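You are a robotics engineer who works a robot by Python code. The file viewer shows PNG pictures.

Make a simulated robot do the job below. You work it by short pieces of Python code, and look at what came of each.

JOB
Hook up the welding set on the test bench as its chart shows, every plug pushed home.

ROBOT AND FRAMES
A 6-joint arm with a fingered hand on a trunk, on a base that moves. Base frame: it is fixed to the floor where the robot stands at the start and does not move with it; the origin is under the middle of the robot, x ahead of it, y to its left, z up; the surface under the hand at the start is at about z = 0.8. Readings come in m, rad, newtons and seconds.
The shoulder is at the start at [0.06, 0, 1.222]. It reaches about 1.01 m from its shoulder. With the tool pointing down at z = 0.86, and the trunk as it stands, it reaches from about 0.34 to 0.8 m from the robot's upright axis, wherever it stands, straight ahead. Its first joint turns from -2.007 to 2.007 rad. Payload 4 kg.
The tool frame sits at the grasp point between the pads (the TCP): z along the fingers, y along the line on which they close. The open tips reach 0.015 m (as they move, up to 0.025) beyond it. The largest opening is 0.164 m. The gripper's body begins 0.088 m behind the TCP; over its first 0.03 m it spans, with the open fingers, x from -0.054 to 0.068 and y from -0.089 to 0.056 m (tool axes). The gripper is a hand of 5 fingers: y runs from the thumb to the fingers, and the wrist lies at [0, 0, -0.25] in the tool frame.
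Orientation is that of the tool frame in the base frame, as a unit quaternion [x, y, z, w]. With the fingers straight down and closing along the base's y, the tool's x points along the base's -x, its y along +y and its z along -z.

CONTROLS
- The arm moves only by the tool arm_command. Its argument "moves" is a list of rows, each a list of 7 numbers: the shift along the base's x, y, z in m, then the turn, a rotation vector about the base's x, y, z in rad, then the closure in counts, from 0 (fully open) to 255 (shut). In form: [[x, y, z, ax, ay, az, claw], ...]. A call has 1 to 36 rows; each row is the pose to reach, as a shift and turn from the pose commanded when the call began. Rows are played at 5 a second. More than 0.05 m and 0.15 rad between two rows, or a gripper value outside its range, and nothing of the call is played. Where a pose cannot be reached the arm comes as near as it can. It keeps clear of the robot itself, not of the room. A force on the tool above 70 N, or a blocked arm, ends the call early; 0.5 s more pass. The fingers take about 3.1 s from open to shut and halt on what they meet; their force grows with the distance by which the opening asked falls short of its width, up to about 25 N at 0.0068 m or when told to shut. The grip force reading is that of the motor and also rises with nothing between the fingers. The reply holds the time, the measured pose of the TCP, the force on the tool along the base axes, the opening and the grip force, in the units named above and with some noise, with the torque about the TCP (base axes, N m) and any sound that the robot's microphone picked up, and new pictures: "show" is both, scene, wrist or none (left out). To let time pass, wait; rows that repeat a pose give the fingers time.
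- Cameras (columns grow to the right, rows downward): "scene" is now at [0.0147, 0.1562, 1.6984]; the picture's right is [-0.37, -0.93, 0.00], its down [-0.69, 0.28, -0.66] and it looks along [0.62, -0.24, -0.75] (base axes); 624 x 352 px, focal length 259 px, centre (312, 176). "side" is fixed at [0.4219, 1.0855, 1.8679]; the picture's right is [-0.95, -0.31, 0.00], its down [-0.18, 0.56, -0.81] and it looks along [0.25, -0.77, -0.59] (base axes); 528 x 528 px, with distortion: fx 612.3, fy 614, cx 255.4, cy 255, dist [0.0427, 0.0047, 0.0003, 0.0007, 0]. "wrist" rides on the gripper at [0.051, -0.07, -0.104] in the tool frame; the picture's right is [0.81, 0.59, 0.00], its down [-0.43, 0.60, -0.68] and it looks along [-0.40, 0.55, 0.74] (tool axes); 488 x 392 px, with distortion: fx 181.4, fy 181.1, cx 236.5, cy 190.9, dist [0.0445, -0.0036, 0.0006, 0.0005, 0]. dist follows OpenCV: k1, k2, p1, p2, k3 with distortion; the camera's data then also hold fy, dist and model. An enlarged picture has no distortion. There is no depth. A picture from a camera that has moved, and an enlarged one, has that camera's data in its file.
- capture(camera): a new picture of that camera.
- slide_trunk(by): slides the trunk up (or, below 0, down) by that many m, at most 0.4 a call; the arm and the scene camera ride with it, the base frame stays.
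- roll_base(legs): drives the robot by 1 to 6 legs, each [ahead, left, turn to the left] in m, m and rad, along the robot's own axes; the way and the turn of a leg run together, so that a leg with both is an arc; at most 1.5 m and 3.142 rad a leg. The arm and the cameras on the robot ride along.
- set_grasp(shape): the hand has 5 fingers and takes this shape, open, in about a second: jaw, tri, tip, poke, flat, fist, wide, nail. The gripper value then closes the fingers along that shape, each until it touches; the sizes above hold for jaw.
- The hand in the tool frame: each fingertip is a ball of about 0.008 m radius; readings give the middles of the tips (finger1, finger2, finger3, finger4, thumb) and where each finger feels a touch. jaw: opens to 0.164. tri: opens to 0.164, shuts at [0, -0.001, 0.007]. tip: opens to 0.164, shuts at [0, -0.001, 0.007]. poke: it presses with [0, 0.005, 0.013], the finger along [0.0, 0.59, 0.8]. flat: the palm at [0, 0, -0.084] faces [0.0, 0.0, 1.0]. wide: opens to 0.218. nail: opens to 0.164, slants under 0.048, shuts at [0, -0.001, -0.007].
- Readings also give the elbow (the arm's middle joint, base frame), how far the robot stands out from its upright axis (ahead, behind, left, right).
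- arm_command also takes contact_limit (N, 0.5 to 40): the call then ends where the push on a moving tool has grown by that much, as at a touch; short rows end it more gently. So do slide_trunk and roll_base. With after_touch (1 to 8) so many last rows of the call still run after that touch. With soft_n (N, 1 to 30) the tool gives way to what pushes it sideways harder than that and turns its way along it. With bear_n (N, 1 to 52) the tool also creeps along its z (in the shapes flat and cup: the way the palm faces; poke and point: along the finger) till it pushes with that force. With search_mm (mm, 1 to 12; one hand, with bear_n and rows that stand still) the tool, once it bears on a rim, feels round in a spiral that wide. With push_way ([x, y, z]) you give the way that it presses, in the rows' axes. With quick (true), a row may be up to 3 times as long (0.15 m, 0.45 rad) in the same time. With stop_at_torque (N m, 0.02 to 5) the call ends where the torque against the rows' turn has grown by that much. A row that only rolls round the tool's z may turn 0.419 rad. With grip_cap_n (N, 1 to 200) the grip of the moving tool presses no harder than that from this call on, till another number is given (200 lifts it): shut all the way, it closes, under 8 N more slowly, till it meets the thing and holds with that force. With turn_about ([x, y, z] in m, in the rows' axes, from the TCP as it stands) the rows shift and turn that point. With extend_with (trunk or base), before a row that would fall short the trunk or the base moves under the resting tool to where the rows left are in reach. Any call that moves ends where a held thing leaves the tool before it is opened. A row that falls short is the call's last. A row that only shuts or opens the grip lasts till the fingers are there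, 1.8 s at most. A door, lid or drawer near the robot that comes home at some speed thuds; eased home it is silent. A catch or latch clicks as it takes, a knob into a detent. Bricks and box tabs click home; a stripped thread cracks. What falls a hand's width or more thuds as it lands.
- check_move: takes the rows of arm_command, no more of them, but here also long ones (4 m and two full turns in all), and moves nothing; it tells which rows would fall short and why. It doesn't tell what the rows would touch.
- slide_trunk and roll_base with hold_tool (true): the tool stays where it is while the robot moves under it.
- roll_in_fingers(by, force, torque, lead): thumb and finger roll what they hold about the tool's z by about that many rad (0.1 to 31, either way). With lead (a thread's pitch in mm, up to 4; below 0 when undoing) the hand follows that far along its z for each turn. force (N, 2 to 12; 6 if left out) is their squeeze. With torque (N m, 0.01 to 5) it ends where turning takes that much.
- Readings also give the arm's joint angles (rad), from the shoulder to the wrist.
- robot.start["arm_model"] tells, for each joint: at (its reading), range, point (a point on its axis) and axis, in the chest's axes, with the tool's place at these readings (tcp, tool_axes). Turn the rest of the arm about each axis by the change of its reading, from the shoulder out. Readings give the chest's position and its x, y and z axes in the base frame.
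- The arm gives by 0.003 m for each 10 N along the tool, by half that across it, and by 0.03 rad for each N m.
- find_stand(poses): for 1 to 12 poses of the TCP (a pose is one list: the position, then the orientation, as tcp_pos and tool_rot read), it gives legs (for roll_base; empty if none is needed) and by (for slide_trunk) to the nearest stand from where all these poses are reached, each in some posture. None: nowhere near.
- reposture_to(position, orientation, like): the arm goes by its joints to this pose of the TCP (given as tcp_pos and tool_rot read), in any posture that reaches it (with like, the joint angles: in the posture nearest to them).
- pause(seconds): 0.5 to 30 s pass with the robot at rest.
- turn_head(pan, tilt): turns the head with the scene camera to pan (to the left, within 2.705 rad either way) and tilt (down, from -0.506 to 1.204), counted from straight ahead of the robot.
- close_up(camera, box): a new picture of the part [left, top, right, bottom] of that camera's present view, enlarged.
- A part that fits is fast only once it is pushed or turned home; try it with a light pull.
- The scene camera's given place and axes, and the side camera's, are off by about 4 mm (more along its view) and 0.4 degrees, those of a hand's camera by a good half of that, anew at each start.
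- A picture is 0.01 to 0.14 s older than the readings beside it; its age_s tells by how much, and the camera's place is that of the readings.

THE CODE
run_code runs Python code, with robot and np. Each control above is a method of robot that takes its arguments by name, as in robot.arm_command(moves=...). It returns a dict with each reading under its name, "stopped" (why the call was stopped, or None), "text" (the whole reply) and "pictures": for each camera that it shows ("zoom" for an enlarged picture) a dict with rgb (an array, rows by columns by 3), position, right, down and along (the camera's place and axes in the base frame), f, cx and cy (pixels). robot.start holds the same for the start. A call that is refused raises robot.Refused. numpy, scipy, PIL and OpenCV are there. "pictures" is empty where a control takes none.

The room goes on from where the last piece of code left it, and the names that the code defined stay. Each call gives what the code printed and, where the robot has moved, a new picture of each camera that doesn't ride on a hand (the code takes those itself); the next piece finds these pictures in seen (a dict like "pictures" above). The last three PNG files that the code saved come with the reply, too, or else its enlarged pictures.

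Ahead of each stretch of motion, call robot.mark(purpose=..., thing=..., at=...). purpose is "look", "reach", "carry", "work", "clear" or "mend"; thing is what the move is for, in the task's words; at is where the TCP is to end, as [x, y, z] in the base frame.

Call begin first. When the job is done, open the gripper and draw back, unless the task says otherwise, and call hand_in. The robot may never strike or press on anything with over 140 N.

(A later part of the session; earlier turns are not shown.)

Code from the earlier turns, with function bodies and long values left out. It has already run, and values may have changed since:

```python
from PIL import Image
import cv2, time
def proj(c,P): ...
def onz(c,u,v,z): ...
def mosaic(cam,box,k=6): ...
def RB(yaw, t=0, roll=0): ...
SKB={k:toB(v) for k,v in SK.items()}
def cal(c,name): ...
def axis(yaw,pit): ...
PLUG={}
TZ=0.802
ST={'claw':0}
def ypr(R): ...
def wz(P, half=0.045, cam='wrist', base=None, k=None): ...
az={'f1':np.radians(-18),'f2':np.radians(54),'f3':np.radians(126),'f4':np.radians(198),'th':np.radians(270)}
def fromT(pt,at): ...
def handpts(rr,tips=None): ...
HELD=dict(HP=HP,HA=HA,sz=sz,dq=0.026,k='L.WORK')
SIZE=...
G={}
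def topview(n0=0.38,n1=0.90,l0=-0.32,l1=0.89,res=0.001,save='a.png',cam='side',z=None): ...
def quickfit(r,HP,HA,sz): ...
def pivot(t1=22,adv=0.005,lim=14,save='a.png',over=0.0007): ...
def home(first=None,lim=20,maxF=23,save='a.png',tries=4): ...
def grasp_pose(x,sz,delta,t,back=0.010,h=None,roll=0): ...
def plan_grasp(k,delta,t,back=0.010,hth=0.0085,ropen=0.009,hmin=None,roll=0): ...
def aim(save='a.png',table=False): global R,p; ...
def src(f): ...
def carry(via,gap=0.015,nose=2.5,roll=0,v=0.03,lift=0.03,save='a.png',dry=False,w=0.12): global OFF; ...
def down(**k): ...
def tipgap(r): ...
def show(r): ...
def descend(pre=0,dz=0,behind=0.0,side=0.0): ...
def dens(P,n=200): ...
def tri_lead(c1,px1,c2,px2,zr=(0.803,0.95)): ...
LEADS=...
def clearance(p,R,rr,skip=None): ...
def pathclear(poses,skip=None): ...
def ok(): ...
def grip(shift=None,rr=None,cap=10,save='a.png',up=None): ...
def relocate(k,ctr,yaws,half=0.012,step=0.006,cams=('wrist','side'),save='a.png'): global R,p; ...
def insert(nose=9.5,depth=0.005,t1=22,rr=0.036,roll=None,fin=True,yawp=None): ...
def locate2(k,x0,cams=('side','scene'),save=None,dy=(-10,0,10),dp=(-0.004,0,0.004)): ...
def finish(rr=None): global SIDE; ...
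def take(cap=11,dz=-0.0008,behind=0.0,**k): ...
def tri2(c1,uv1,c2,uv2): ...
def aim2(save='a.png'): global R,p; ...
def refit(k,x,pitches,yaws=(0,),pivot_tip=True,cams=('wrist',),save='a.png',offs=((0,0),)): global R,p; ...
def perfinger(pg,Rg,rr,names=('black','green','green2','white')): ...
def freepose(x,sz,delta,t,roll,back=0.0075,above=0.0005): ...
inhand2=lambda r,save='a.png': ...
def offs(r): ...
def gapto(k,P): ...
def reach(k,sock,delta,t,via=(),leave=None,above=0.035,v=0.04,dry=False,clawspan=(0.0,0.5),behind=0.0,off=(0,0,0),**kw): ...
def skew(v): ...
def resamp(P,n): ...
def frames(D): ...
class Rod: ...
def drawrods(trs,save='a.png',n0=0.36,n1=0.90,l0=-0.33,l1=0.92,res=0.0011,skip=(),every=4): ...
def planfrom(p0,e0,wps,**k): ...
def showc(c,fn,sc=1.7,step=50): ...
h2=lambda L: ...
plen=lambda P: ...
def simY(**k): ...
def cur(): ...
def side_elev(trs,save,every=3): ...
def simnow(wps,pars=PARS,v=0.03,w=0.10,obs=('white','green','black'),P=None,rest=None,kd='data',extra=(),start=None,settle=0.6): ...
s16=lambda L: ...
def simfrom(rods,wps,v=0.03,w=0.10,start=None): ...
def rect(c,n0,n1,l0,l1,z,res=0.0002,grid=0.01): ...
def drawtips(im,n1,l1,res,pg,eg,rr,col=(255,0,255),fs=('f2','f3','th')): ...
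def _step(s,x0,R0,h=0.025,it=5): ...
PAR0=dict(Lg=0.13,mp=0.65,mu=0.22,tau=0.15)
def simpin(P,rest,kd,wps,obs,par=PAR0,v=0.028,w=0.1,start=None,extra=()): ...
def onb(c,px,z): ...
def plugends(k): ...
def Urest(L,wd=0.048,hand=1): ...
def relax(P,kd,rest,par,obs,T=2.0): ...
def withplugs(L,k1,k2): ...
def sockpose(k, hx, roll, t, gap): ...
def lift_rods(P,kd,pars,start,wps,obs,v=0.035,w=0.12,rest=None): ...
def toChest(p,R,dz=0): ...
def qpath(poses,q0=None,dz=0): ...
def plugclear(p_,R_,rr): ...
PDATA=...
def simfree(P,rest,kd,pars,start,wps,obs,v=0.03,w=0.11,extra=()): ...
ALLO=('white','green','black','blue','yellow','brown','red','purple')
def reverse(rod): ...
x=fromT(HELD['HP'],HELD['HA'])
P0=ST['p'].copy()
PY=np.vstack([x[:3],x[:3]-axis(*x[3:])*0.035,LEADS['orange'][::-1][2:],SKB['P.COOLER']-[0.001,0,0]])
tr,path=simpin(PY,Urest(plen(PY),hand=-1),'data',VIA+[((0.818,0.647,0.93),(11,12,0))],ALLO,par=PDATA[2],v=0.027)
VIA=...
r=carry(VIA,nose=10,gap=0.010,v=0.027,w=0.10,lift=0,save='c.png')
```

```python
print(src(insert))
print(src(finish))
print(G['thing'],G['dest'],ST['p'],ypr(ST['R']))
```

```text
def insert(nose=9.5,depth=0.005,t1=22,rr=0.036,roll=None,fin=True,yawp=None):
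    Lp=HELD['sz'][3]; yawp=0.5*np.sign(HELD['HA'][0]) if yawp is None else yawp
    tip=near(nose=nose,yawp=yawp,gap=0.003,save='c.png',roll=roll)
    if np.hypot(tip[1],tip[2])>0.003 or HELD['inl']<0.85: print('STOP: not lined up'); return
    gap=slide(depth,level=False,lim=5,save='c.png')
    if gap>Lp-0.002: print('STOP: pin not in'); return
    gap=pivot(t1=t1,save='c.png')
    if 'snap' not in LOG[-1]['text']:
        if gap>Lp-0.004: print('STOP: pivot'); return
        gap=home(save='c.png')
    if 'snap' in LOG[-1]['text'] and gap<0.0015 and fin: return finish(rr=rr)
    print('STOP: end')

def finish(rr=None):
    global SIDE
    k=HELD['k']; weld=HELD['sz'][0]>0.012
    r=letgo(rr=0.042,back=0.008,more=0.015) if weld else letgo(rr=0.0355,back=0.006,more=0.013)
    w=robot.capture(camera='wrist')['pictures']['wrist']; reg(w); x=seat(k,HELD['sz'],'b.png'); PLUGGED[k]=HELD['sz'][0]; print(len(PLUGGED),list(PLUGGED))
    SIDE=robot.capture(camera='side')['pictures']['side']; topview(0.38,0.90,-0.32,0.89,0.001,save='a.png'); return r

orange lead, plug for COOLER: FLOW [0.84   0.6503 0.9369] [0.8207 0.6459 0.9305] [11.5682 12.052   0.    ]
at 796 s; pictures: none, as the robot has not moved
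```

```python
r=insert(nose=9.5,depth=0.005,t1=22)
```

```text
t 797.4 p [0.8285 0.6484 0.9297] ytr [ 8.7 12.2  0. ] F [0.5 0.4 0. ] w 0.0273 g 0.1 | touch: [-, [0.0099, 0.0171, 0.0069], [-0.0103, 0.0187, 0.0059], -, -] ; joints allow a turn about the tool's z of: [2.443, -3.491]
hand [-3.6 41.4  3.9] [-0.132  0.991  0.03 ] | inl 0.96 n 51 | yaw/pit [ 0.9 10.4]
OFF [-0.5 -1.1 -0.3] sd [0.1 0.1 0.1] {'C.FLOW': (41, 0.1), 'C.COLD': (66, 0.06), 'C.HOT': (31, 0.06)}
   -> tip-S [-3.5  0.6  0.5]
knuckle room 6.3
t 806.3 p [0.8348 0.6476 0.9295] ytr [ 8.7 12.2  0. ] F [-2.5  0.2  0.7] w 0.0293 g 0.0 | touch: [-, [0.0088, 0.0161, 0.0064], [-0.0102, 0.0169, 0.0056], -, -] ; joints allow a turn about the tool's z of: [2.443, -3.491] ; stopped in row 5: the force on the tool changed by as much as was asked; the commanded pose now lies on the row's line, as far along as the tool got
[[0.0139, 0.0171, 0.006], [-0.0145, 0.0162, 0.006]]
OFF [ 0.3 -0.2 -0.5] sd [0.1 0.1 0.1] {'C.FLOW': (72, 0.1), 'C.COLD': (65, 0.07), 'C.HOT': (28, 0.08)}
hand [-3.9 41.5  3.7] [-0.126  0.992 -0.015] | inl 0.98 n 49 | face gap 8.4, axis at panel [-0.3 -0.7] yaw/pit [ 1.3 13. ]
t 808.0 p [0.8382 0.6461 0.9313] ytr [ 9.  21.1  0.2] F [-6.   0.6 -6. ] w 0.0254 g 0.1 | touch: [-, [0.0102, 0.0149, 0.0065], [-0.0094, 0.0152, 0.006], -, -] ; joints allow a turn about the tool's z of: [2.269, -3.491]
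[[0.0142, 0.0147, 0.006], [-0.0141, 0.0156, 0.0061]]
   moment at socket [ 0.03 -0.05 -0.01]
OFF [ 0.6 -1.2  0. ] sd [0.2 0.1 0.1] {'C.FLOW': (31, 0.04), 'C.COLD': (65, 0.04)}
hand [-3.7 39.3  9.2] [-0.137  0.969  0.204] | inl 1.00 n 46 | face gap 5.6, axis at panel [-0.1 -0.5] yaw/pit [1.1 9.1]
t 810.4 p [0.8461 0.6481 0.9343] ytr [ 8.8 21.3  0.2] F [-10.2   0.5  -2.9] w 0.0261 g 0.1 | touch: [-, [0.0082, 0.0138, 0.0061], [-0.0104, 0.0147, 0.0062], -, -] ; joints allow a turn about the tool's z of: [2.443, -3.491] ; heard: snap
[[0.0142, 0.0147, 0.006], [-0.0142, 0.0139, 0.0058]]
   moment at socket [ 0.02 -0.01 -0.02]
OFF [ 0.5 -0.4  0.6] sd [0.2 0.1 0.1] {'C.FLOW': (22, 0.04), 'C.COLD': (66, 0.05)}
hand [-3.5 36.8 11.2] [-0.122  0.94   0.317] | inl 1.00 n 44 | face gap -0.0, axis at panel [-0.2 -0.3] yaw/pit [1.8 2.6]
t 812.7 p [0.8305 0.6462 0.9354] ytr [ 8.5 21.3 -0.1] F [-0.4 -2.  -1.8] w 0.0528 g 0.1 | mean force: [-4.19, 0.28, -4.38] ; touch: [-, [0.0078, 0.0323, 0.0082], [-0.0112, 0.0348, 0.0114], -, -] ; joints allow a turn about the tool's z of: [2.269, -3.491]
[[0.013, 0.0341, 0.0058], [-0.0153, 0.0345, 0.0073]]
813.2 [[0.0142, 0.0309, 0.0058], [-0.0162, 0.0317, 0.007]] [ 1.9 -2.3 -0.9] True False
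813.7 [[0.0161, 0.028, 0.0052], [-0.0149, 0.0305, 0.0057]] [ 1.  -1.9  0.9] True False
814.2 [[0.0188, 0.0249, 0.0042], [-0.0149, 0.0299, 0.0053]] [ 1.1 -2.6  0.2] True False
814.8 [[0.0213, 0.0291, 0.0056], [-0.0175, 0.0292, 0.0061]] [ 1.3 -0.  -0.2] False False
OFF [ 0.9 -0.6 -0.2] sd [0.1 0.1 0.1] {'C.FLOW': (27, 0.05), 'C.COLD': (66, 0.05), 'C.HOT': (39, 0.04)}
C.FLOW face-S [-1.1  0.6  0.3] [-3.1  0.3] inl 1.00 n 81
18 ['L.WORK', 'P.MINUS', 'F.COLD', 'C.COLD', 'L.AIR', 'F.AIR', 'P.ROBOT', 'L.BUS', 'F.WELD', 'P.PLUS', 'F.GAS', 'P.GAS', 'F.SENSOR', 'L.CRASH', 'F.HOT', 'C.HOT', 'P.COOLER', 'C.FLOW']
at 815 s; pictures: scene, side, c.png, b.png, a.png
```

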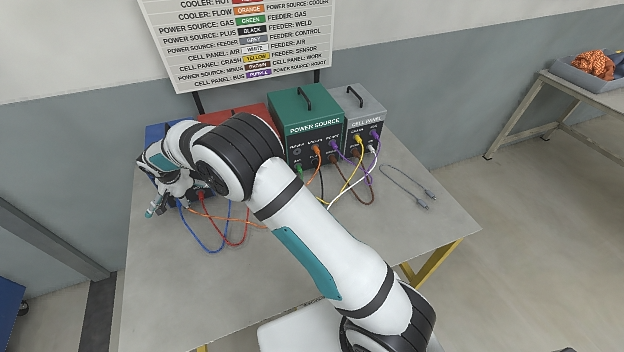

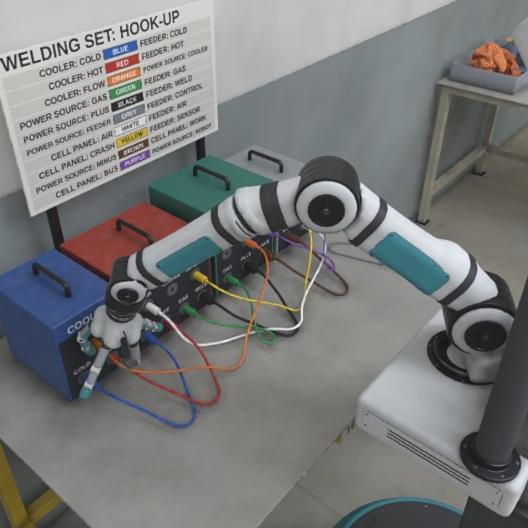

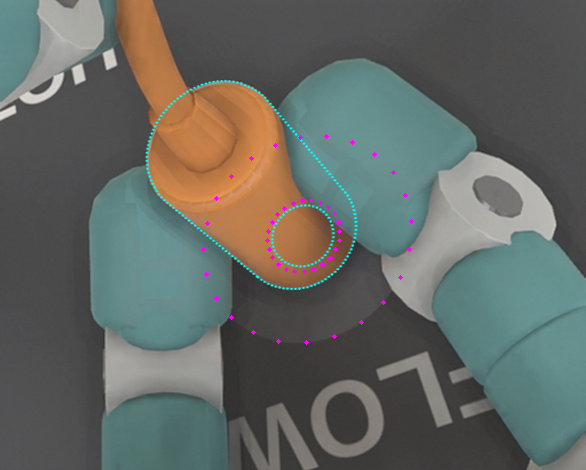

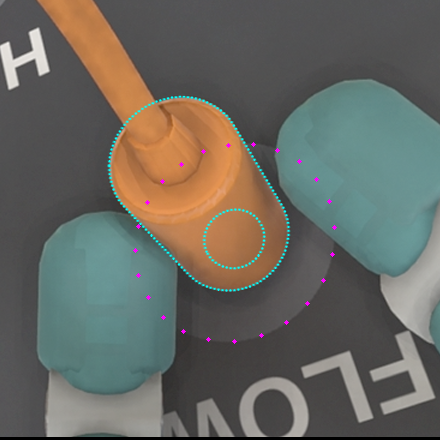

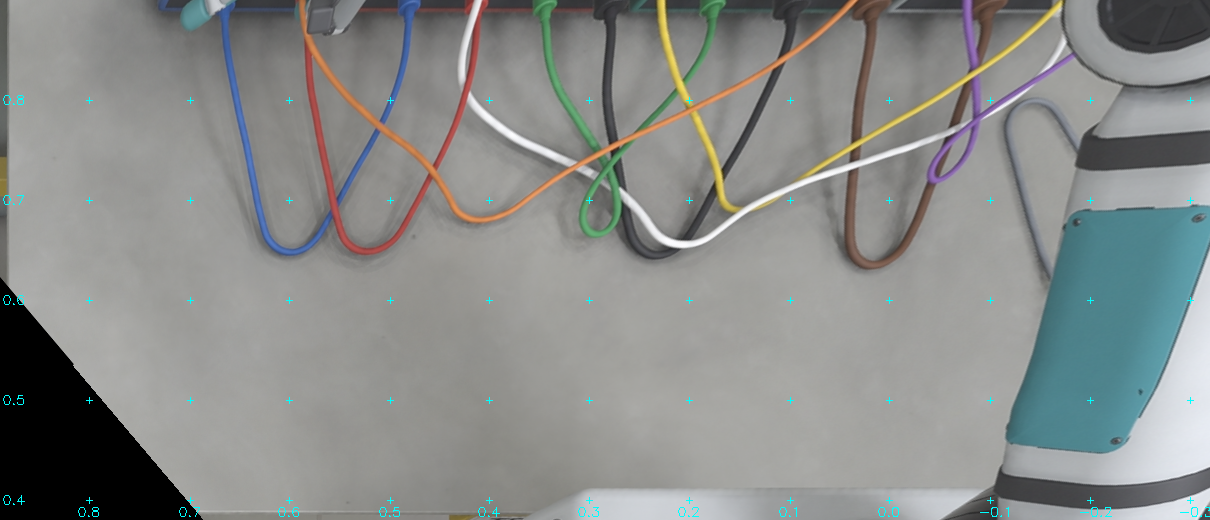

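```python
topview(0.48,0.88,-0.32,0.0,0.0005,save='a.png',cam='scene')
c=wz(np.array([0.575,-0.2,TZ+0.01]),0.07,'scene')
Image.fromarray(c['rgb']).save('b.png')
Image.fromarray(rect(c,0.52,0.66,-0.27,-0.13,TZ+0.0095)).save('c.png')
print(PLUG['grey1'],PLUG['grey2'],LEADS['grey'][::6])
```

```text
(array([ 0.5574, -0.1744,  0.812 , -2.9675, -0.    ]), array([0.0095, 0.035 , 0.005 , 0.012 ])) (array([ 0.5809, -0.2286,  0.812 , -2.5479, -0.    ]), array([0.0095, 0.035 , 0.005 , 0.012 ])) [[ 0.5574 -0.1744  0.812 ]
 [ 0.5894 -0.1689  0.812 ]
 [ 0.6205 -0.1697  0.8084]
 [ 0.6502 -0.1561  0.8052]
 [ 0.6811 -0.1441  0.805 ]
 [ 0.7126 -0.1376  0.8051]
 [ 0.7436 -0.1272  0.8051]
 [ 0.7751 -0.1202  0.8051]
 [ 0.8003 -0.1391  0.8051]
 [ 0.7928 -0.1689  0.8051]
 [ 0.7643 -0.1868  0.8052]
 [ 0.7355 -0.2006  0.8051]
 [ 0.7053 -0.2088  0.8047]
 [ 0.6728 -0.2252  0.8062]
 [ 0.6444 -0.2277  0.8095]
 [ 0.624  -0.2007  0.8114]
 [ 0.5973 -0.2177  0.812 ]]
at 815 s; pictures: a.png, b.png, c.png
```

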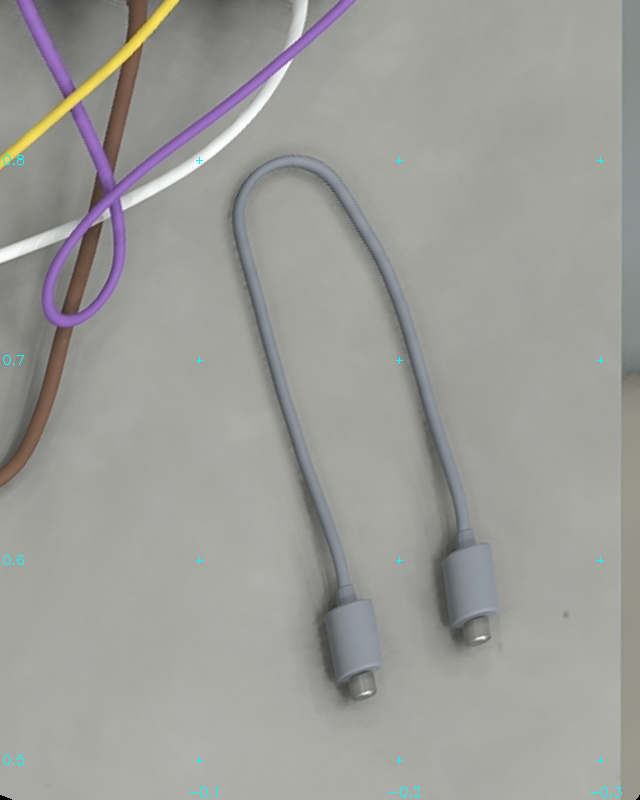

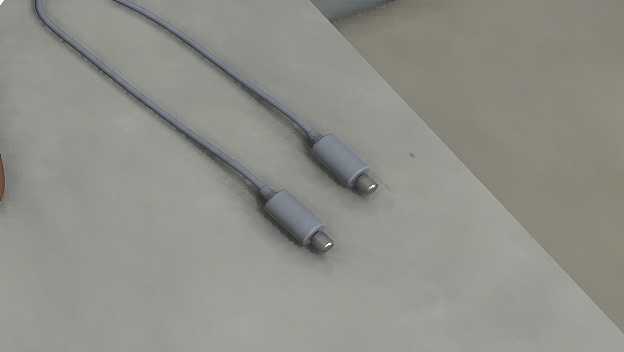

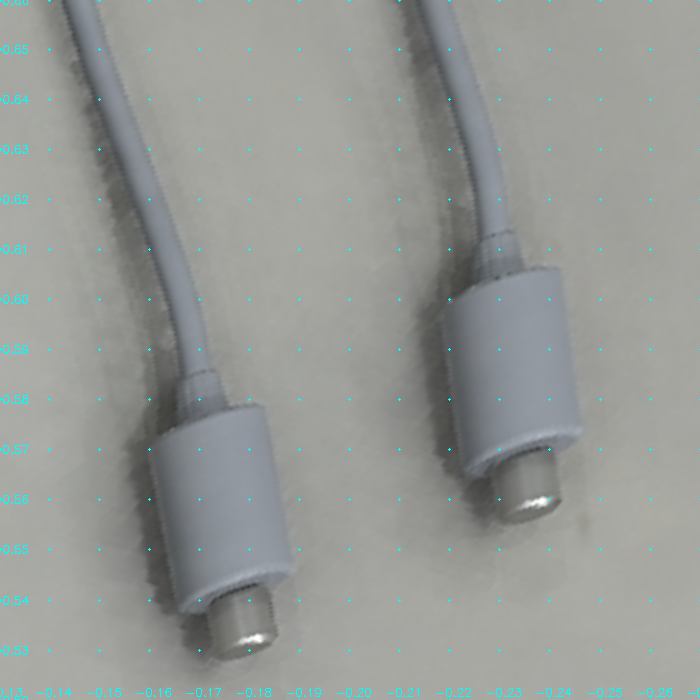

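```python
a=locate2('grey1',[0.5405,-0.1775,-170],cams=('scene',),dy=(-4,0,4),dp=(-0.002,0,0.002))
b=locate2('grey2',[0.5685,-0.2345,-173],cams=('scene',),dy=(-4,0,4),dp=(-0.002,0,0.002))
Image.fromarray(np.hstack([a,b])).save('a.png')
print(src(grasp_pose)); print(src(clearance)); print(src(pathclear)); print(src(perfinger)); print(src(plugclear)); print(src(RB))
print(PDATA, PAR0)
```

```text
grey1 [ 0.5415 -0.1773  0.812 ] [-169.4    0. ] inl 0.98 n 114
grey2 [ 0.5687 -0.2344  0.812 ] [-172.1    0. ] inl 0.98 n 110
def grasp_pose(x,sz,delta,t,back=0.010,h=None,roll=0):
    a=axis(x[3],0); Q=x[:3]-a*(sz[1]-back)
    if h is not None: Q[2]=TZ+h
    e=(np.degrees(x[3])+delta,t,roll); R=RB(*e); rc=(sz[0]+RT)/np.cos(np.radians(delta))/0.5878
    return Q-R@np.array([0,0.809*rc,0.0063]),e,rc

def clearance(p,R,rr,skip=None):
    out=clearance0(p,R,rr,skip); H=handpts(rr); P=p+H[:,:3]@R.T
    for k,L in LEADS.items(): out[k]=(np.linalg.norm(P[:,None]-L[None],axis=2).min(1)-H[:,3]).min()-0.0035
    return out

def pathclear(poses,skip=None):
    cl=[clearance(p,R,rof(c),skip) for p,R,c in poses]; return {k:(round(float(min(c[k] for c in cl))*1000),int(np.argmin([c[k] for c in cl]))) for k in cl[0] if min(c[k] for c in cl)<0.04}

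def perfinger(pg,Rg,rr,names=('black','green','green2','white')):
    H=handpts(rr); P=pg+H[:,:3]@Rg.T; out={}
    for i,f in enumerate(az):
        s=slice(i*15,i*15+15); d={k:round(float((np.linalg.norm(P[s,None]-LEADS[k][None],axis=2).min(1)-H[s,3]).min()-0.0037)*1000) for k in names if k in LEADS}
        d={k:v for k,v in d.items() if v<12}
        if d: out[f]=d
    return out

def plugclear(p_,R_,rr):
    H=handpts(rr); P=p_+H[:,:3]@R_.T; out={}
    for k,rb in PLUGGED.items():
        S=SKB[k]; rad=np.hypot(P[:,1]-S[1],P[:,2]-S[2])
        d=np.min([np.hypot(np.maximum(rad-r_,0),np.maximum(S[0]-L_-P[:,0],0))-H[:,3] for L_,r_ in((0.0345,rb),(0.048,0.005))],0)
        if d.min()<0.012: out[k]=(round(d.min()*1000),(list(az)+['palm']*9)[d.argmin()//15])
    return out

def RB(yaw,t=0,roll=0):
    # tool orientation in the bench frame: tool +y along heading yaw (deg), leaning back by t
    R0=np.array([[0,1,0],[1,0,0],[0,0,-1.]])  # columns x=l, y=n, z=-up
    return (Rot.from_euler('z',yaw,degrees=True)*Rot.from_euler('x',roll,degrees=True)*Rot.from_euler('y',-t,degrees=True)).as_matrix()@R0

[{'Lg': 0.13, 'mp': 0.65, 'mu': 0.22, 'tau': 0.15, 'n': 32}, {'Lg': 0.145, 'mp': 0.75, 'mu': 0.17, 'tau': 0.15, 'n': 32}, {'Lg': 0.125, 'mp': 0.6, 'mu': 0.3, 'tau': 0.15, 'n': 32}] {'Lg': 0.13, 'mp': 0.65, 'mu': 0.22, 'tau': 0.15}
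at 815 s; pictures: a.png
```

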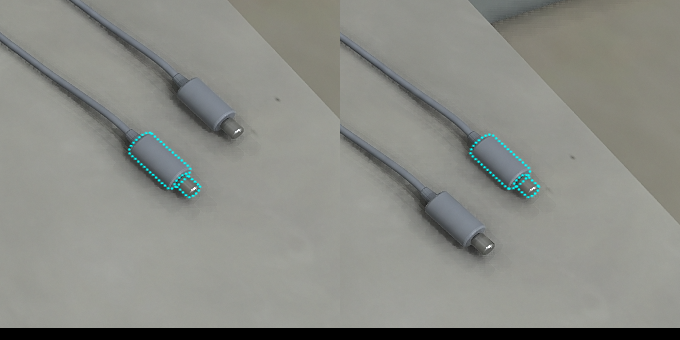

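```python
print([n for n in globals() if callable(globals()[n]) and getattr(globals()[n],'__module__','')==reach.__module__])
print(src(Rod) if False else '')
for k,L in LEADS.items(): print(k,len(L),np.round(L[0],3),np.round(L[-1],3),'len %.3f'%np.linalg.norm(np.diff(L,axis=0),axis=1).sum())
print(type(ALLO), ALLO if not isinstance(ALLO,dict) else list(ALLO))
```

```text
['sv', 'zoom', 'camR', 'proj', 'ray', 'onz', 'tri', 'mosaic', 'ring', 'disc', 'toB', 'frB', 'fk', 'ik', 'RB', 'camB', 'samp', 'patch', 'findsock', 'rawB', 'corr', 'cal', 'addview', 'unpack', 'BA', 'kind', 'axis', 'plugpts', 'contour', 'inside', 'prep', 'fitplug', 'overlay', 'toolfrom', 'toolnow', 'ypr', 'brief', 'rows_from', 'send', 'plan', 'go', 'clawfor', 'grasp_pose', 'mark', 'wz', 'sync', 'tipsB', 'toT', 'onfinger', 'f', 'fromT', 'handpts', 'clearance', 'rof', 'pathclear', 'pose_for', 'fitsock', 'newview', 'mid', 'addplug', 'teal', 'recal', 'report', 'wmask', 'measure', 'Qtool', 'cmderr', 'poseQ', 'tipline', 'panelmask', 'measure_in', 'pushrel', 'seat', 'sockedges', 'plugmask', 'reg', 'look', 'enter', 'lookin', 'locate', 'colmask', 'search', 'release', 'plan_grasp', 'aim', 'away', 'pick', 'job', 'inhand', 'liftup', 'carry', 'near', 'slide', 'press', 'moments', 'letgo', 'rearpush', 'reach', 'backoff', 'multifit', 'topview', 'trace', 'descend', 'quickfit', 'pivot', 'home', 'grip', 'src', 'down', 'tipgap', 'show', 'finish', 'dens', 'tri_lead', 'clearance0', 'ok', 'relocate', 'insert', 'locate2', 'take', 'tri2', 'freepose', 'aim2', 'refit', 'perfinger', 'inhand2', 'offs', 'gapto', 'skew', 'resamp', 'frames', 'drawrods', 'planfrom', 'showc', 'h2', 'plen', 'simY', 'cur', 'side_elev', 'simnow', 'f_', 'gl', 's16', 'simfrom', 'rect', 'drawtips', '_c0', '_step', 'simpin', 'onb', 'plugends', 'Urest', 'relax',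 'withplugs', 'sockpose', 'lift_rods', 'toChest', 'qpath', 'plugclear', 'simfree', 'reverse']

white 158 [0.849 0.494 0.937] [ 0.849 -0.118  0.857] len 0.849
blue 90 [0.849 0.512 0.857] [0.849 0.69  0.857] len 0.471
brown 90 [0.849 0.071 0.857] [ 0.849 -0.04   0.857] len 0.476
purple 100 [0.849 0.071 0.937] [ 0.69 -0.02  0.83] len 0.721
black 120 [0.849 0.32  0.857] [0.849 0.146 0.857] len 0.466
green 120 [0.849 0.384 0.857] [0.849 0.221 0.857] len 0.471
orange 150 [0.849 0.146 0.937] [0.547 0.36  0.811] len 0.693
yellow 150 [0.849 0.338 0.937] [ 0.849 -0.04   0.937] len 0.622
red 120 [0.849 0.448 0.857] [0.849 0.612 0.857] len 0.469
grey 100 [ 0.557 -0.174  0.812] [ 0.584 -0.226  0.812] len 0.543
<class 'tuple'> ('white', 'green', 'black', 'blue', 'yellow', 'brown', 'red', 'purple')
at 815 s; pictures: none, as the robot has not moved
```

```python
cS=cal(mosaic('side',[100,215,370,440],k=4),'side'); cC=cal(mosaic('scene',[160,125,400,265],k=5),'scene')
def drawleads(c,names=None):
    im=c['rgb'].copy()
    for k,L in LEADS.items():
        if names and k not in names: continue
        for q in proj(c,L[::3]): cv2.circle(im,(int(q[0]),int(q[1])),1,(0,255,255),-1)
    return im
Image.fromarray(drawleads(cS)).save('a.png'); Image.fromarray(drawleads(cC)).save('b.png')
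```

```text
at 815 s; pictures: a.png, b.png
```

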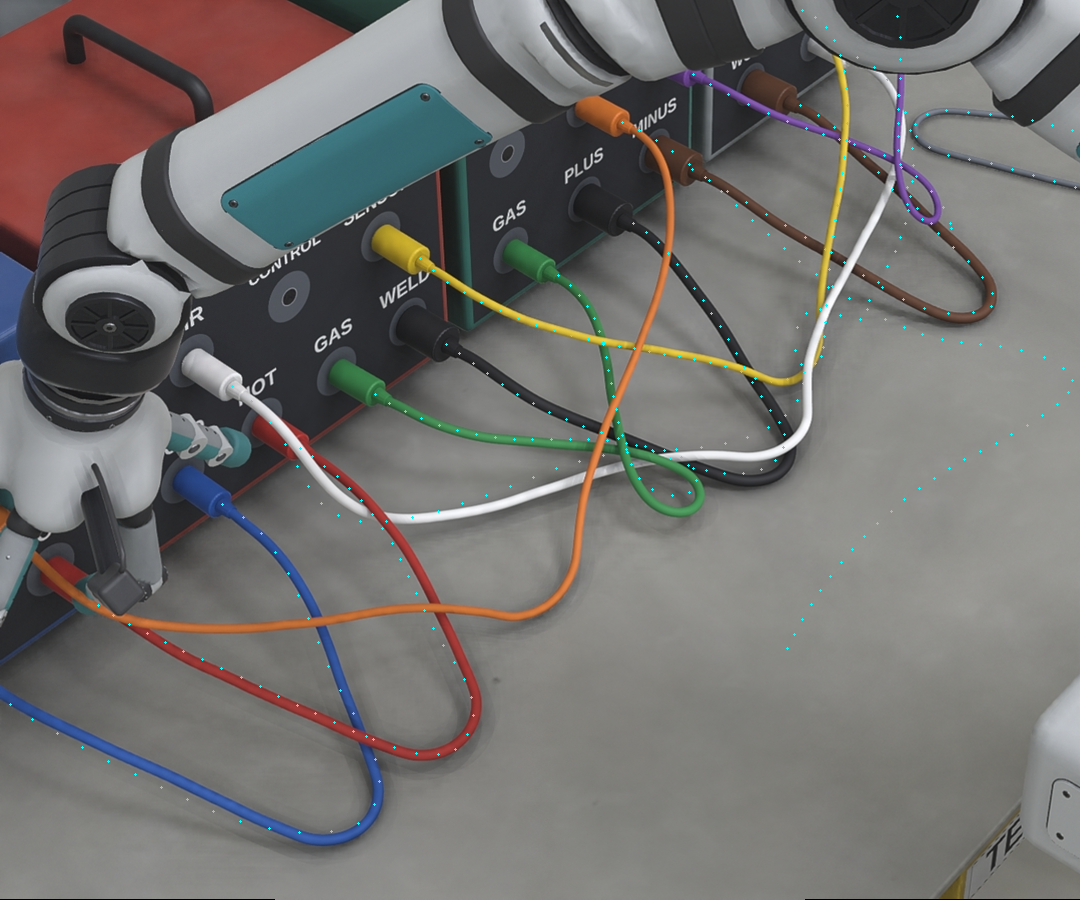

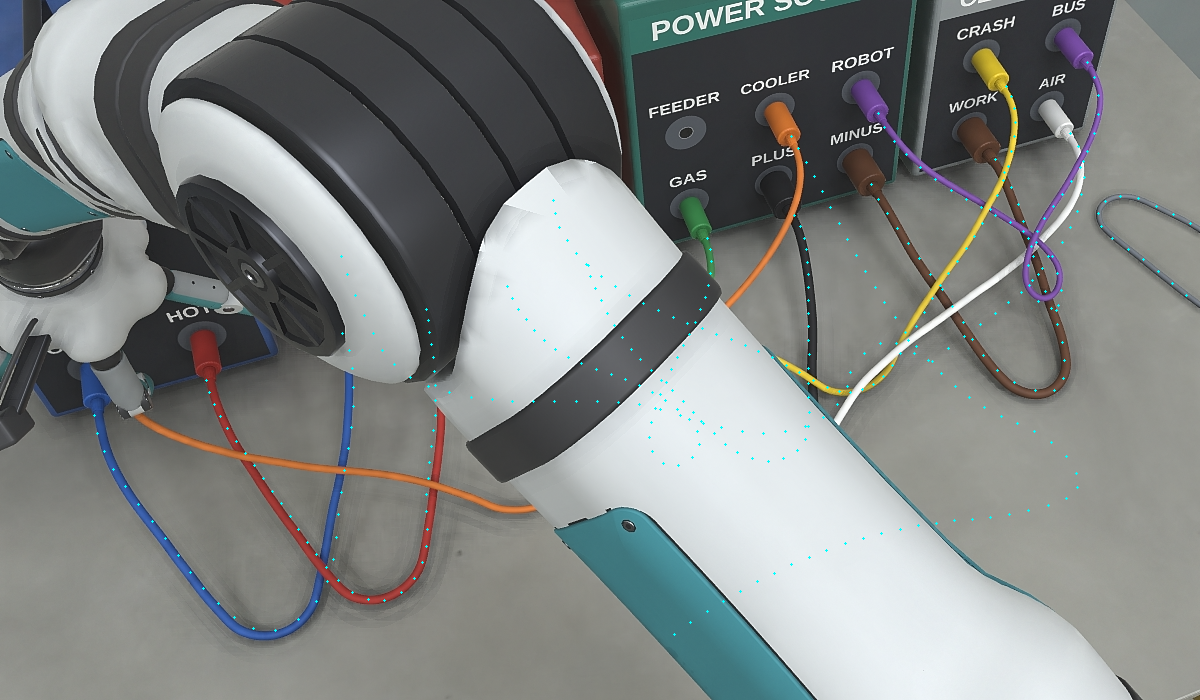

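```python
pS=[(628,125),(655,150),(670,200),(667,260),(650,320),(630,370),(605,430),(585,500),(575,560),(555,600),(520,616),(480,610),(430,607),(370,613),(310,623),(230,629),(160,626),(120,618),(80,598),(40,560)]
s1=[(794,138),(800,165),(797,200),(780,240),(755,275),(728,303)]; s2=[(535,508),(505,508),(470,495),(430,483),(345,470),(245,455),(190,442),(140,417)]
A=tri_lead(cC,s1+s2,cS,[pS],zr=(0.803,0.95)); print(np.round(A,3))
for uv,z in zip(pS[5:11],(0.87,0.85,0.83,0.815,0.808,0.806)): print(uv,[np.round(onz(cS,*uv,z+d),3) for d in(-0.01,0,0.01)])
```

```text
[[0.847 0.145 0.937 2.924]
 [0.819 0.151 0.935 0.7  ]
 [0.797 0.163 0.922 0.71 ]
 [0.774 0.186 0.909 0.973]
 [0.758 0.212 0.897 0.342]
 [0.746 0.239 0.89  0.889]
 [0.679 0.414 0.809 0.286]
 [0.641 0.435 0.882 0.19 ]
 [0.617 0.453 0.945 0.321]
 [0.705 0.478 0.842 0.623]
 [0.721 0.53  0.864 0.066]
 [0.74  0.588 0.888 0.322]
 [0.751 0.617 0.905 1.085]
 [0.773 0.643 0.917 0.726]]
(630, 370) [array([0.741, 0.266, 0.86 ]), array([0.734, 0.275, 0.87 ]), array([0.726, 0.284, 0.88 ])]
(605, 430) [array([0.731, 0.302, 0.84 ]), array([0.724, 0.311, 0.85 ]), array([0.717, 0.319, 0.86 ])]
(585, 500) [array([0.714, 0.342, 0.82 ]), array([0.707, 0.35 , 0.83 ]), array([0.7  , 0.357, 0.84 ])]
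(575, 560) [array([0.695, 0.373, 0.805]), array([0.688, 0.381, 0.815]), array([0.681, 0.388, 0.825])]
(555, 600) [array([0.686, 0.401, 0.798]), array([0.68 , 0.408, 0.808]), array([0.673, 0.415, 0.818])]
(520, 616) [array([0.695, 0.423, 0.796]), array([0.688, 0.429, 0.806]), array([0.682, 0.436, 0.816])]
at 815 s; pictures: none, as the robot has not moved
```

```python
OR=[(0.849,0.146,0.937),(0.819,0.151,0.935),(0.797,0.163,0.922),(0.774,0.186,0.909),(0.758,0.212,0.897),(0.746,0.239,0.888),(0.734,0.275,0.870),(0.724,0.311,0.85),(0.707,0.35,0.83),(0.688,0.381,0.815),(0.680,0.408,0.809),(0.683,0.434,0.814),(0.705,0.478,0.842),(0.721,0.53,0.864),(0.74,0.588,0.888),(0.751,0.617,0.905),(0.773,0.643,0.917),(0.81,0.651,0.932),(0.849,0.651,0.937)]
LEADS['orange']=resamp(dens(OR,300),150)
z0=TZ+0.0027
px=[(344,570),(330,520),(305,460),(280,380),(262,310),(245,250),(239,210),(255,175),(295,161),(330,180),(365,225),(390,275),(410,350),(430,430),(452,490),(463,520)]
Pm=np.array([[0.88-v*0.0005,0.0-u*0.0005,z0] for u,v in px])
# those pixels were rectified at z=TZ+0.006: correct for the real height
bC=cal(robot.capture(camera='scene')['pictures']['scene'],'scene')
zs=np.r_[TZ+0.008,TZ+0.005,[z0]*12,TZ+0.005,TZ+0.008]
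Pm=np.array([onz(bC,*proj(bC,np.r_[q[:2],TZ+0.006])[0],z) for q,z in zip(Pm,zs)])
GRY=np.vstack([plugends('grey1')[:3],Pm,plugends('grey2')[:3][::-1]]); GRY0=resamp(dens(GRY,300),100); LEADS['grey']=GRY0.copy()
print('len',plen(GRY0),'orange',plen(LEADS['orange']))
ALLO=('white','green','black','blue','yellow','brown','red','purple','orange')
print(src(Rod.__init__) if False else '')
c=wz(np.array([0.68,-0.19,TZ]),0.15,'scene'); Image.fromarray(drawleads(c,['grey'])).save('a.png')
for k in('grey1','grey2'):
    for d in(11,-11):
        pg,eg=plan_grasp(k,d,0,back=0.0075,ropen=0.007); Rg=RB(*eg); azm=np.degrees(np.arctan2(pg[1]-0.286,pg[0]-0.152))
        print('  az %.1f yaw-az %.1f'%(azm,eg[0]-azm),'r %.3f'%np.hypot(pg[1]-0.286,pg[0]-0.152))
        ot='grey2' if k=='grey1' else 'grey1'; xo=PLUG[ot][0]; Lo=np.array([xo[:3]-axis(xo[3],0)*s for s in np.linspace(-0.012,0.035,12)])
        for rr in (G['ro'],G['rc']):
            H=handpts(rr); P=pg+H[:,:3]@Rg.T
            print('   ',{f:round(float((np.linalg.norm(P[i*15:i*15+15,None]-Lo[None],axis=2).min(1)-H[i*15:i*15+15,3]).min()-0.0095)*1000) for i,f in enumerate(az)},perfinger(pg,Rg,rr,('grey',)))
```

```text
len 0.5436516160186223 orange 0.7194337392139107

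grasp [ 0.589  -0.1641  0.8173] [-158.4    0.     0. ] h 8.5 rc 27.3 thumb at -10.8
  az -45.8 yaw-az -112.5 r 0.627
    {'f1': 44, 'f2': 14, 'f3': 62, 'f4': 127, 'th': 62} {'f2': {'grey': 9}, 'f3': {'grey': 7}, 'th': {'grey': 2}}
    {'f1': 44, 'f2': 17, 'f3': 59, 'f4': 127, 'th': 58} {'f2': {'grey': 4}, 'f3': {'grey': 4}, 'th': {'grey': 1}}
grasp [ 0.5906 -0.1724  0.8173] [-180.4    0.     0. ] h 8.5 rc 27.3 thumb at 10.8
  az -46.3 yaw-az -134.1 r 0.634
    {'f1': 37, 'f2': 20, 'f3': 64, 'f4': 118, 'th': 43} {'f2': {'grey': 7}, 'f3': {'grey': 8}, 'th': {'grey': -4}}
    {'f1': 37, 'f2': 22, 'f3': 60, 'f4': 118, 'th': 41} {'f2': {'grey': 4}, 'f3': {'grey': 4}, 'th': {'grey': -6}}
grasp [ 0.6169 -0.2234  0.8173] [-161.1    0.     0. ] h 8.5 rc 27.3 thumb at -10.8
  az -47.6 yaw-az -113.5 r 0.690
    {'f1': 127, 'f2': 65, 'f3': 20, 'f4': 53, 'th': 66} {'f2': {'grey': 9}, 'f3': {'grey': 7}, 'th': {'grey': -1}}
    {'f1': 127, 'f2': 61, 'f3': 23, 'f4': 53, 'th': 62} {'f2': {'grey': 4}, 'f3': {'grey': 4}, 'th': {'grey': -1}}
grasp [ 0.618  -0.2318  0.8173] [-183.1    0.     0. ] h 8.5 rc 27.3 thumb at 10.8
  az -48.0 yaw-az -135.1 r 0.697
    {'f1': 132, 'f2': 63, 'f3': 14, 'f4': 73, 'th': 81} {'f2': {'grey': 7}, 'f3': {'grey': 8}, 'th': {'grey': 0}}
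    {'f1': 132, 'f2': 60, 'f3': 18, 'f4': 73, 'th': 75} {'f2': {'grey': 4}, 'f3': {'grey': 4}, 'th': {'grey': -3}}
at 815 s; pictures: a.png
```

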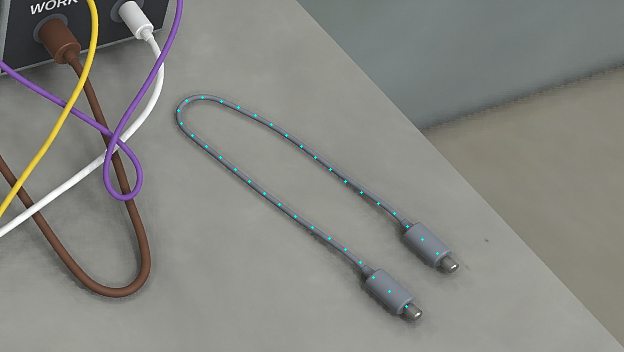

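```python
import time
pg2,eg2=plan_grasp('grey2',12,0,back=0.0075,ropen=0.007); st2=(pg2,eg2); P2=GRY0[::-1].copy(); rest2=Urest(plen(GRY0),hand=-1)
pe,ee=sockpose('F.CONTROL',-0.2,0,12,0.022); pe2,ee2=sockpose('F.CONTROL',-0.15,0,21,0.0); print(pe,ee,pe2,ee2)
END=[(pe,ee),(pe2,ee2)]
C1=[((0.63,-0.215,0.88),(-155,0,0)),((0.66,-0.18,1.02),(-125,5,0)),((0.66,-0.10,1.15),(-85,10,0)),((0.62,0.03,1.19),(-50,10,0)),((0.60,0.18,1.15),(-20,10,0)),((0.64,0.32,1.08),(0,10,0)),((0.72,0.40,1.02),(8,12,0)),((0.78,0.41,0.965),(10,12,0))]
t0=time.time(); trs,path,rods=simfree(P2,rest2,'data',PDATA,st2,C1+END,ALLO); print(time.time()-t0,len(path))
drawrods(trs,'a.png',skip=('grey',)); side_elev(trs[2:],'b.png')
Q=qpath(path); print(np.round(Q[::3],2))
```

```text
grasp [ 0.6168 -0.223   0.8173] [-160.1    0.     0. ] h 8.5 rc 27.4 thumb at -11.8
[0.8193 0.4119 0.9381] (np.float64(11.536959032815489), 12, 0) [0.8458 0.4135 0.9369] (np.float64(8.626926558678639), 21, 0)
   end [0.601 0.184 0.812] yaw -116 bight [0.67 0.44 0.81] nmin 0.539
   end [0.618 0.211 0.811] yaw -112 bight [0.68 0.47 0.81] nmin 0.541
   end [0.595 0.165 0.812] yaw -118 bight [0.67 0.42 0.81] nmin 0.537
15.501559734344482 44
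[[ 0.9   1.03  1.27  0.    0.85  1.89  0.  ]
 [ 0.88  0.93  1.28  0.    0.93  1.83  0.  ]
 [ 0.83  0.81  1.27 -0.04  1.07  1.65  0.  ]
 [ 0.77  0.68  1.3  -0.1   1.14  1.4   0.  ]
 [ 0.72  0.52  1.39 -0.14  1.17  1.14  0.  ]
 [ 0.66  0.37  1.49 -0.14  1.17  0.87  0.  ]
 [ 0.61  0.18  1.66 -0.1   1.15  0.59  0.  ]
 [ 0.53 -0.01  1.86 -0.06  1.13  0.33  0.  ]
 [ 0.39 -0.15  2.05 -0.03  1.07  0.15  0.  ]
 [ 0.2  -0.2   2.18 -0.01  0.99  0.08  0.  ]
 [ 0.   -0.13  2.2  -0.01  0.89  0.08  0.  ]
 [-0.15  0.04  2.14 -0.02  0.78  0.11  0.  ]
 [-0.22  0.26  1.98 -0.03  0.69  0.1   0.  ]
 [-0.21  0.51  1.79 -0.01  0.63  0.04  0.  ]
 [-0.2   0.62  1.7  -0.03  0.48  0.06  0.  ]]
at 815 s; pictures: a.png, b.png
```

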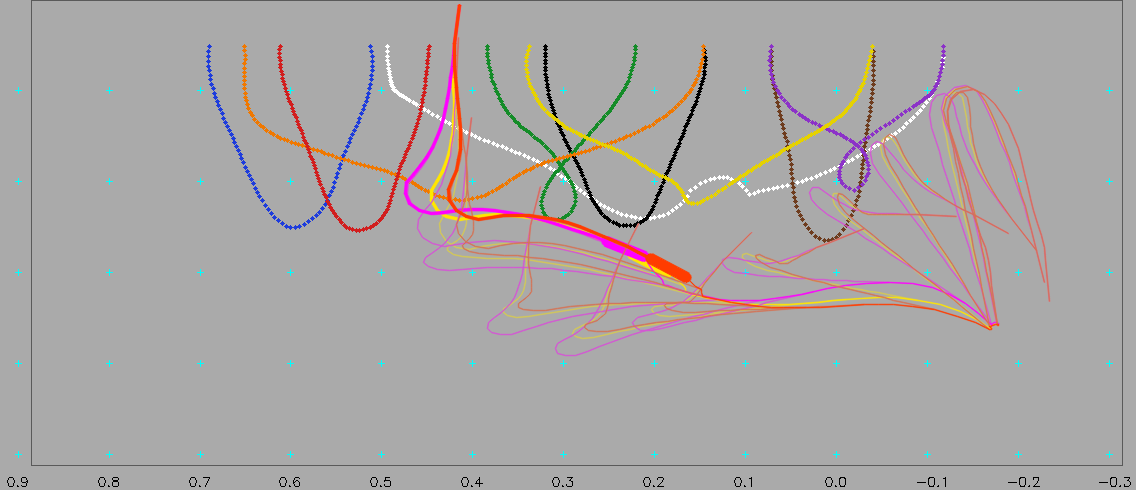

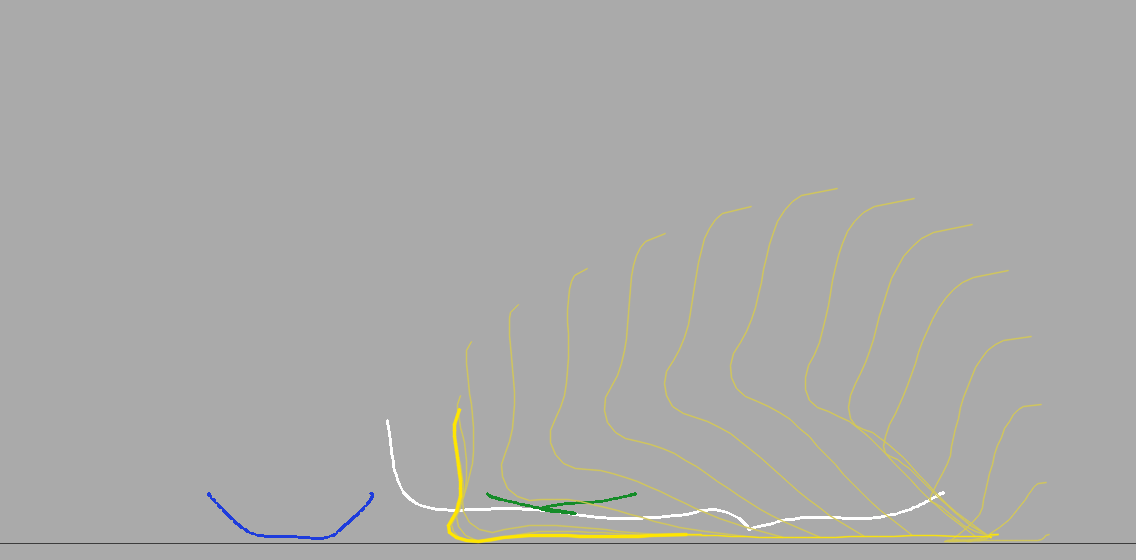

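```python
C2=[((0.622,-0.218,0.88),(-155,0,0)),((0.62,-0.18,1.01),(-125,5,0)),((0.59,-0.10,1.10),(-85,10,0)),((0.56,0.03,1.11),(-50,10,0)),((0.57,0.17,1.07),(-20,10,0)),((0.63,0.30,1.03),(0,10,0)),((0.72,0.385,1.0),(8,12,0)),((0.78,0.408,0.962),(10,12,0))]
C3=[((0.622,-0.218,0.88),(-155,0,0)),((0.62,-0.18,1.01),(-125,5,0)),((0.58,-0.10,1.12),(-85,8,0)),((0.53,0.02,1.14),(-50,5,0)),((0.53,0.16,1.08),(-20,3,0)),((0.58,0.29,1.02),(0,6,0)),((0.69,0.385,0.99),(8,12,0)),((0.775,0.408,0.96),(10,12,0))]
T=[]
for C in (C2,C3):
    trs,path,rods=simfree(P2,rest2,'data',[PDATA[1],PDATA[2]],st2,C+END,ALLO); T.append(trs); Q=qpath(path); print(len(path),np.round(Q.min(0),2),np.round(Q.max(0),3))
drawrods(T[0],'a.png',skip=('grey',)); drawrods(T[1],'b.png',skip=('grey',))
```

```text
end [0.613 0.213 0.811] yaw -113 bight [0.68 0.47 0.81] nmin 0.525
   end [0.59  0.167 0.812] yaw -119 bight [0.67 0.42 0.81] nmin 0.529
43 [-0.21 -0.18  1.27 -0.15  0.45  0.01  0.  ] [0.903 1.026 2.359 0.003 1.063 1.891 0.   ]
   end [0.594 0.224 0.811] yaw -118 bight [0.68 0.47 0.81] nmin 0.498
   end [0.572 0.181 0.812] yaw -124 bight [0.67 0.43 0.81] nmin 0.504
44 [-0.22 -0.22  1.27 -0.12  0.45 -0.04  0.  ] [0.903 1.026 2.397 0.006 1.085 1.891 0.   ]
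at 815 s; pictures: a.png, b.png
```

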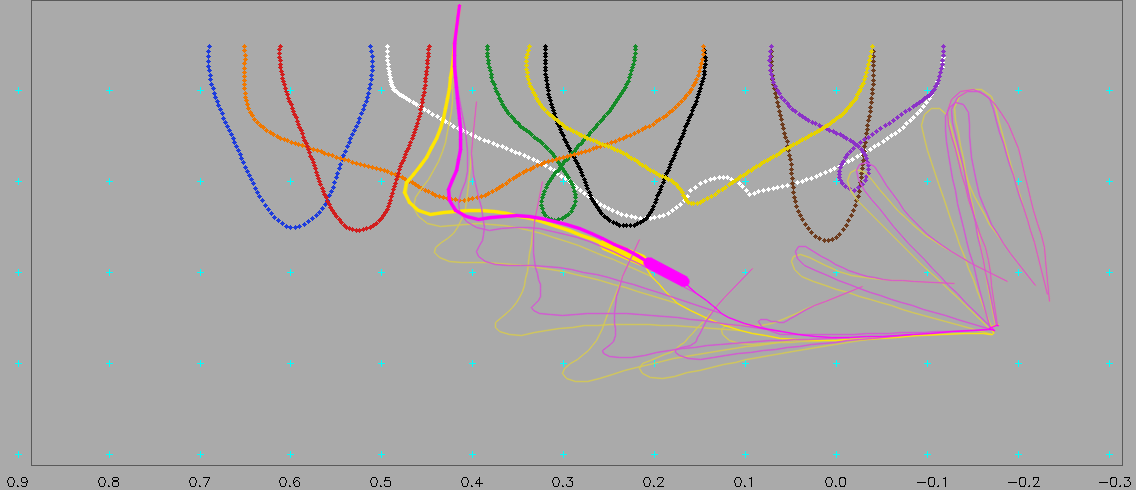

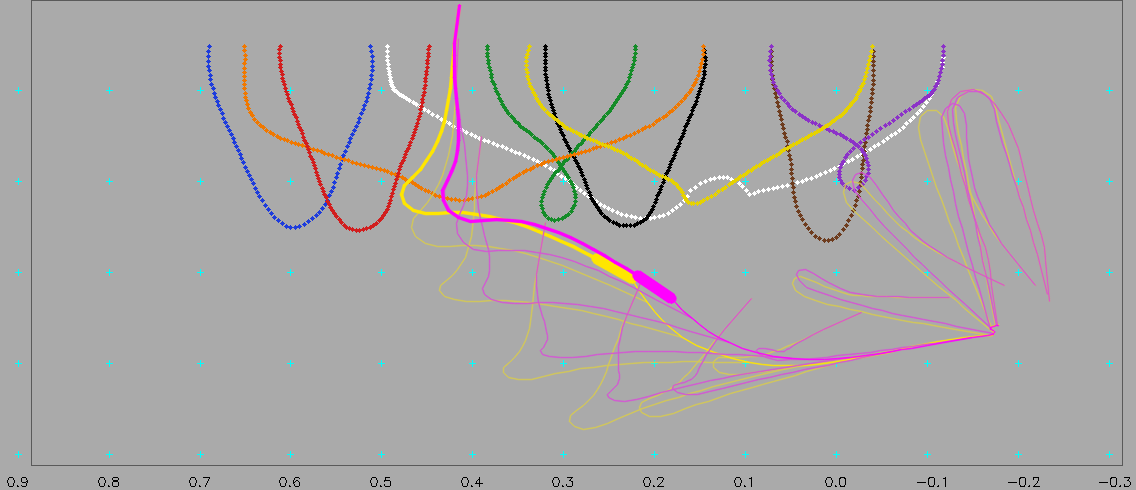

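```python
def grasproom(X,deltas=(11,-11),roll=0,t=0):
    d=X[-1]-X[-2]; x=np.r_[X[-1][:2],TZ+0.0095,np.arctan2(d[1],d[0]),0]; out=[]
    for dl in deltas:
        pg,eg,rc=grasp_pose(x,SIZE['data'],dl,t,back=0.0075,h=0.0085,roll=roll); Rg=RB(*eg); H=handpts(rc+0.007); H2=H.copy()
        for i,f in enumerate(az):
            if f in('f1','f4'):
                s=slice(i*15,i*15+15); w=np.linspace(0,1,15); e=np.array([np.cos(az[f]),np.sin(az[f])]); H2[s,2]+=0.010*w; H2[s,:2]-=np.outer(0.017*w,e)
        res={}
        for nm,Hh in (('open',H),('shut',H2)):
            P=pg+Hh[:,:3]@Rg.T
            for k in ALLO:
                dd=np.linalg.norm(P[:,None]-LEADS[k][None],axis=2).min(1)-Hh[:,3]-0.0037
                if dd.min()<0.008: res[k]=min(res.get(k,99),round(dd.min()*1000))
        out.append((dl,'r %.2f'%np.hypot(pg[0]-0.152,pg[1]-0.286),res))
    return out
for trs in T:
    for tr in trs: print(np.round(tr[-1][-1],3),grasproom(tr[-1]))
C4=[((0.622,-0.218,0.88),(-155,0,0)),((0.615,-0.18,1.01),(-125,5,0)),((0.57,-0.10,1.10),(-85,5,0)),((0.52,0.03,1.10),(-50,3,0)),((0.52,0.18,1.06),(-20,0,0)),((0.54,0.33,1.04),(3,0,0)),((0.61,0.42,1.02),(12,6,0)),((0.71,0.43,0.995),(12,12,0)),((0.78,0.415,0.96),(11,12,0))]
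C5=[((0.622,-0.218,0.88),(-155,0,0)),((0.615,-0.18,1.01),(-125,5,0)),((0.57,-0.10,1.10),(-85,5,0)),((0.52,0.03,1.10),(-50,3,0)),((0.52,0.20,1.06),(-20,0,0)),((0.53,0.38,1.05),(8,0,0)),((0.60,0.48,1.04),(18,6,0)),((0.71,0.46,1.0),(14,12,0)),((0.78,0.42,0.96),(11,12,0))]
T2=[]
for C in (C4,C5):
    trs,path,rods=simfree(P2,rest2,'data',[PDATA[1],PDATA[2]],st2,C+END,ALLO); T2.append(trs); Q=qpath(path); print(len(path),np.round(Q.min(0),2),np.round(Q.max(0),3))
    for tr in trs: print('     ',grasproom(tr[-1]))
drawrods(T2[0],'a.png',skip=('grey',)); drawrods(T2[1],'b.png',skip=('grey',))
```

```text
[0.613 0.213 0.811] [(11, 'r 0.48', {'white': -2, 'green': 1, 'black': -4, 'orange': 6}), (-11, 'r 0.49', {'green': -8, 'black': 2, 'yellow': -10})]
[0.59  0.167 0.812] [(11, 'r 0.46', {'yellow': -10}), (-11, 'r 0.47', {'white': 4, 'black': -1, 'yellow': 3})]
[0.594 0.224 0.811] [(11, 'r 0.46', {'black': -1, 'white': 6}), (-11, 'r 0.47', {'green': -10, 'yellow': -3})]
[0.572 0.181 0.812] [(11, 'r 0.45', {'yellow': 0}), (-11, 'r 0.46', {'white': 0, 'black': 5, 'yellow': -9})]
   end [0.559 0.246 0.811] yaw -129 bight [0.68 0.48 0.81] nmin 0.483
   end [0.539 0.212 0.812] yaw -132 bight [0.67 0.44 0.81] nmin 0.489
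46 [-0.33 -0.21  1.27 -0.1   0.45  0.01  0.  ] [0.903 1.026 2.413 0.003 1.083 1.891 0.   ]
      [(11, 'r 0.43', {'white': -8, 'green': 3, 'black': -8}), (-11, 'r 0.44', {'white': -3})]
      [(11, 'r 0.42', {'white': -10, 'black': 5}), (-11, 'r 0.42', {'white': -11, 'yellow': 2})]
   end [0.526 0.274 0.811] yaw -139 bight [0.68 0.49 0.82] nmin 0.479
   end [0.513 0.245 0.812] yaw -140 bight [0.67 0.45 0.81] nmin 0.483
49 [-0.47 -0.23  1.27 -0.09  0.45  0.01  0.  ] [0.903 1.026 2.42  0.003 1.084 1.891 0.   ]
      [(11, 'r 0.41', {'white': -4, 'green': 7, 'black': 4}), (-11, 'r 0.41', {'white': -5, 'black': 0})]
      [(11, 'r 0.40', {'white': -7, 'black': 1}), (-11, 'r 0.40', {})]
at 815 s; pictures: a.png, b.png
```

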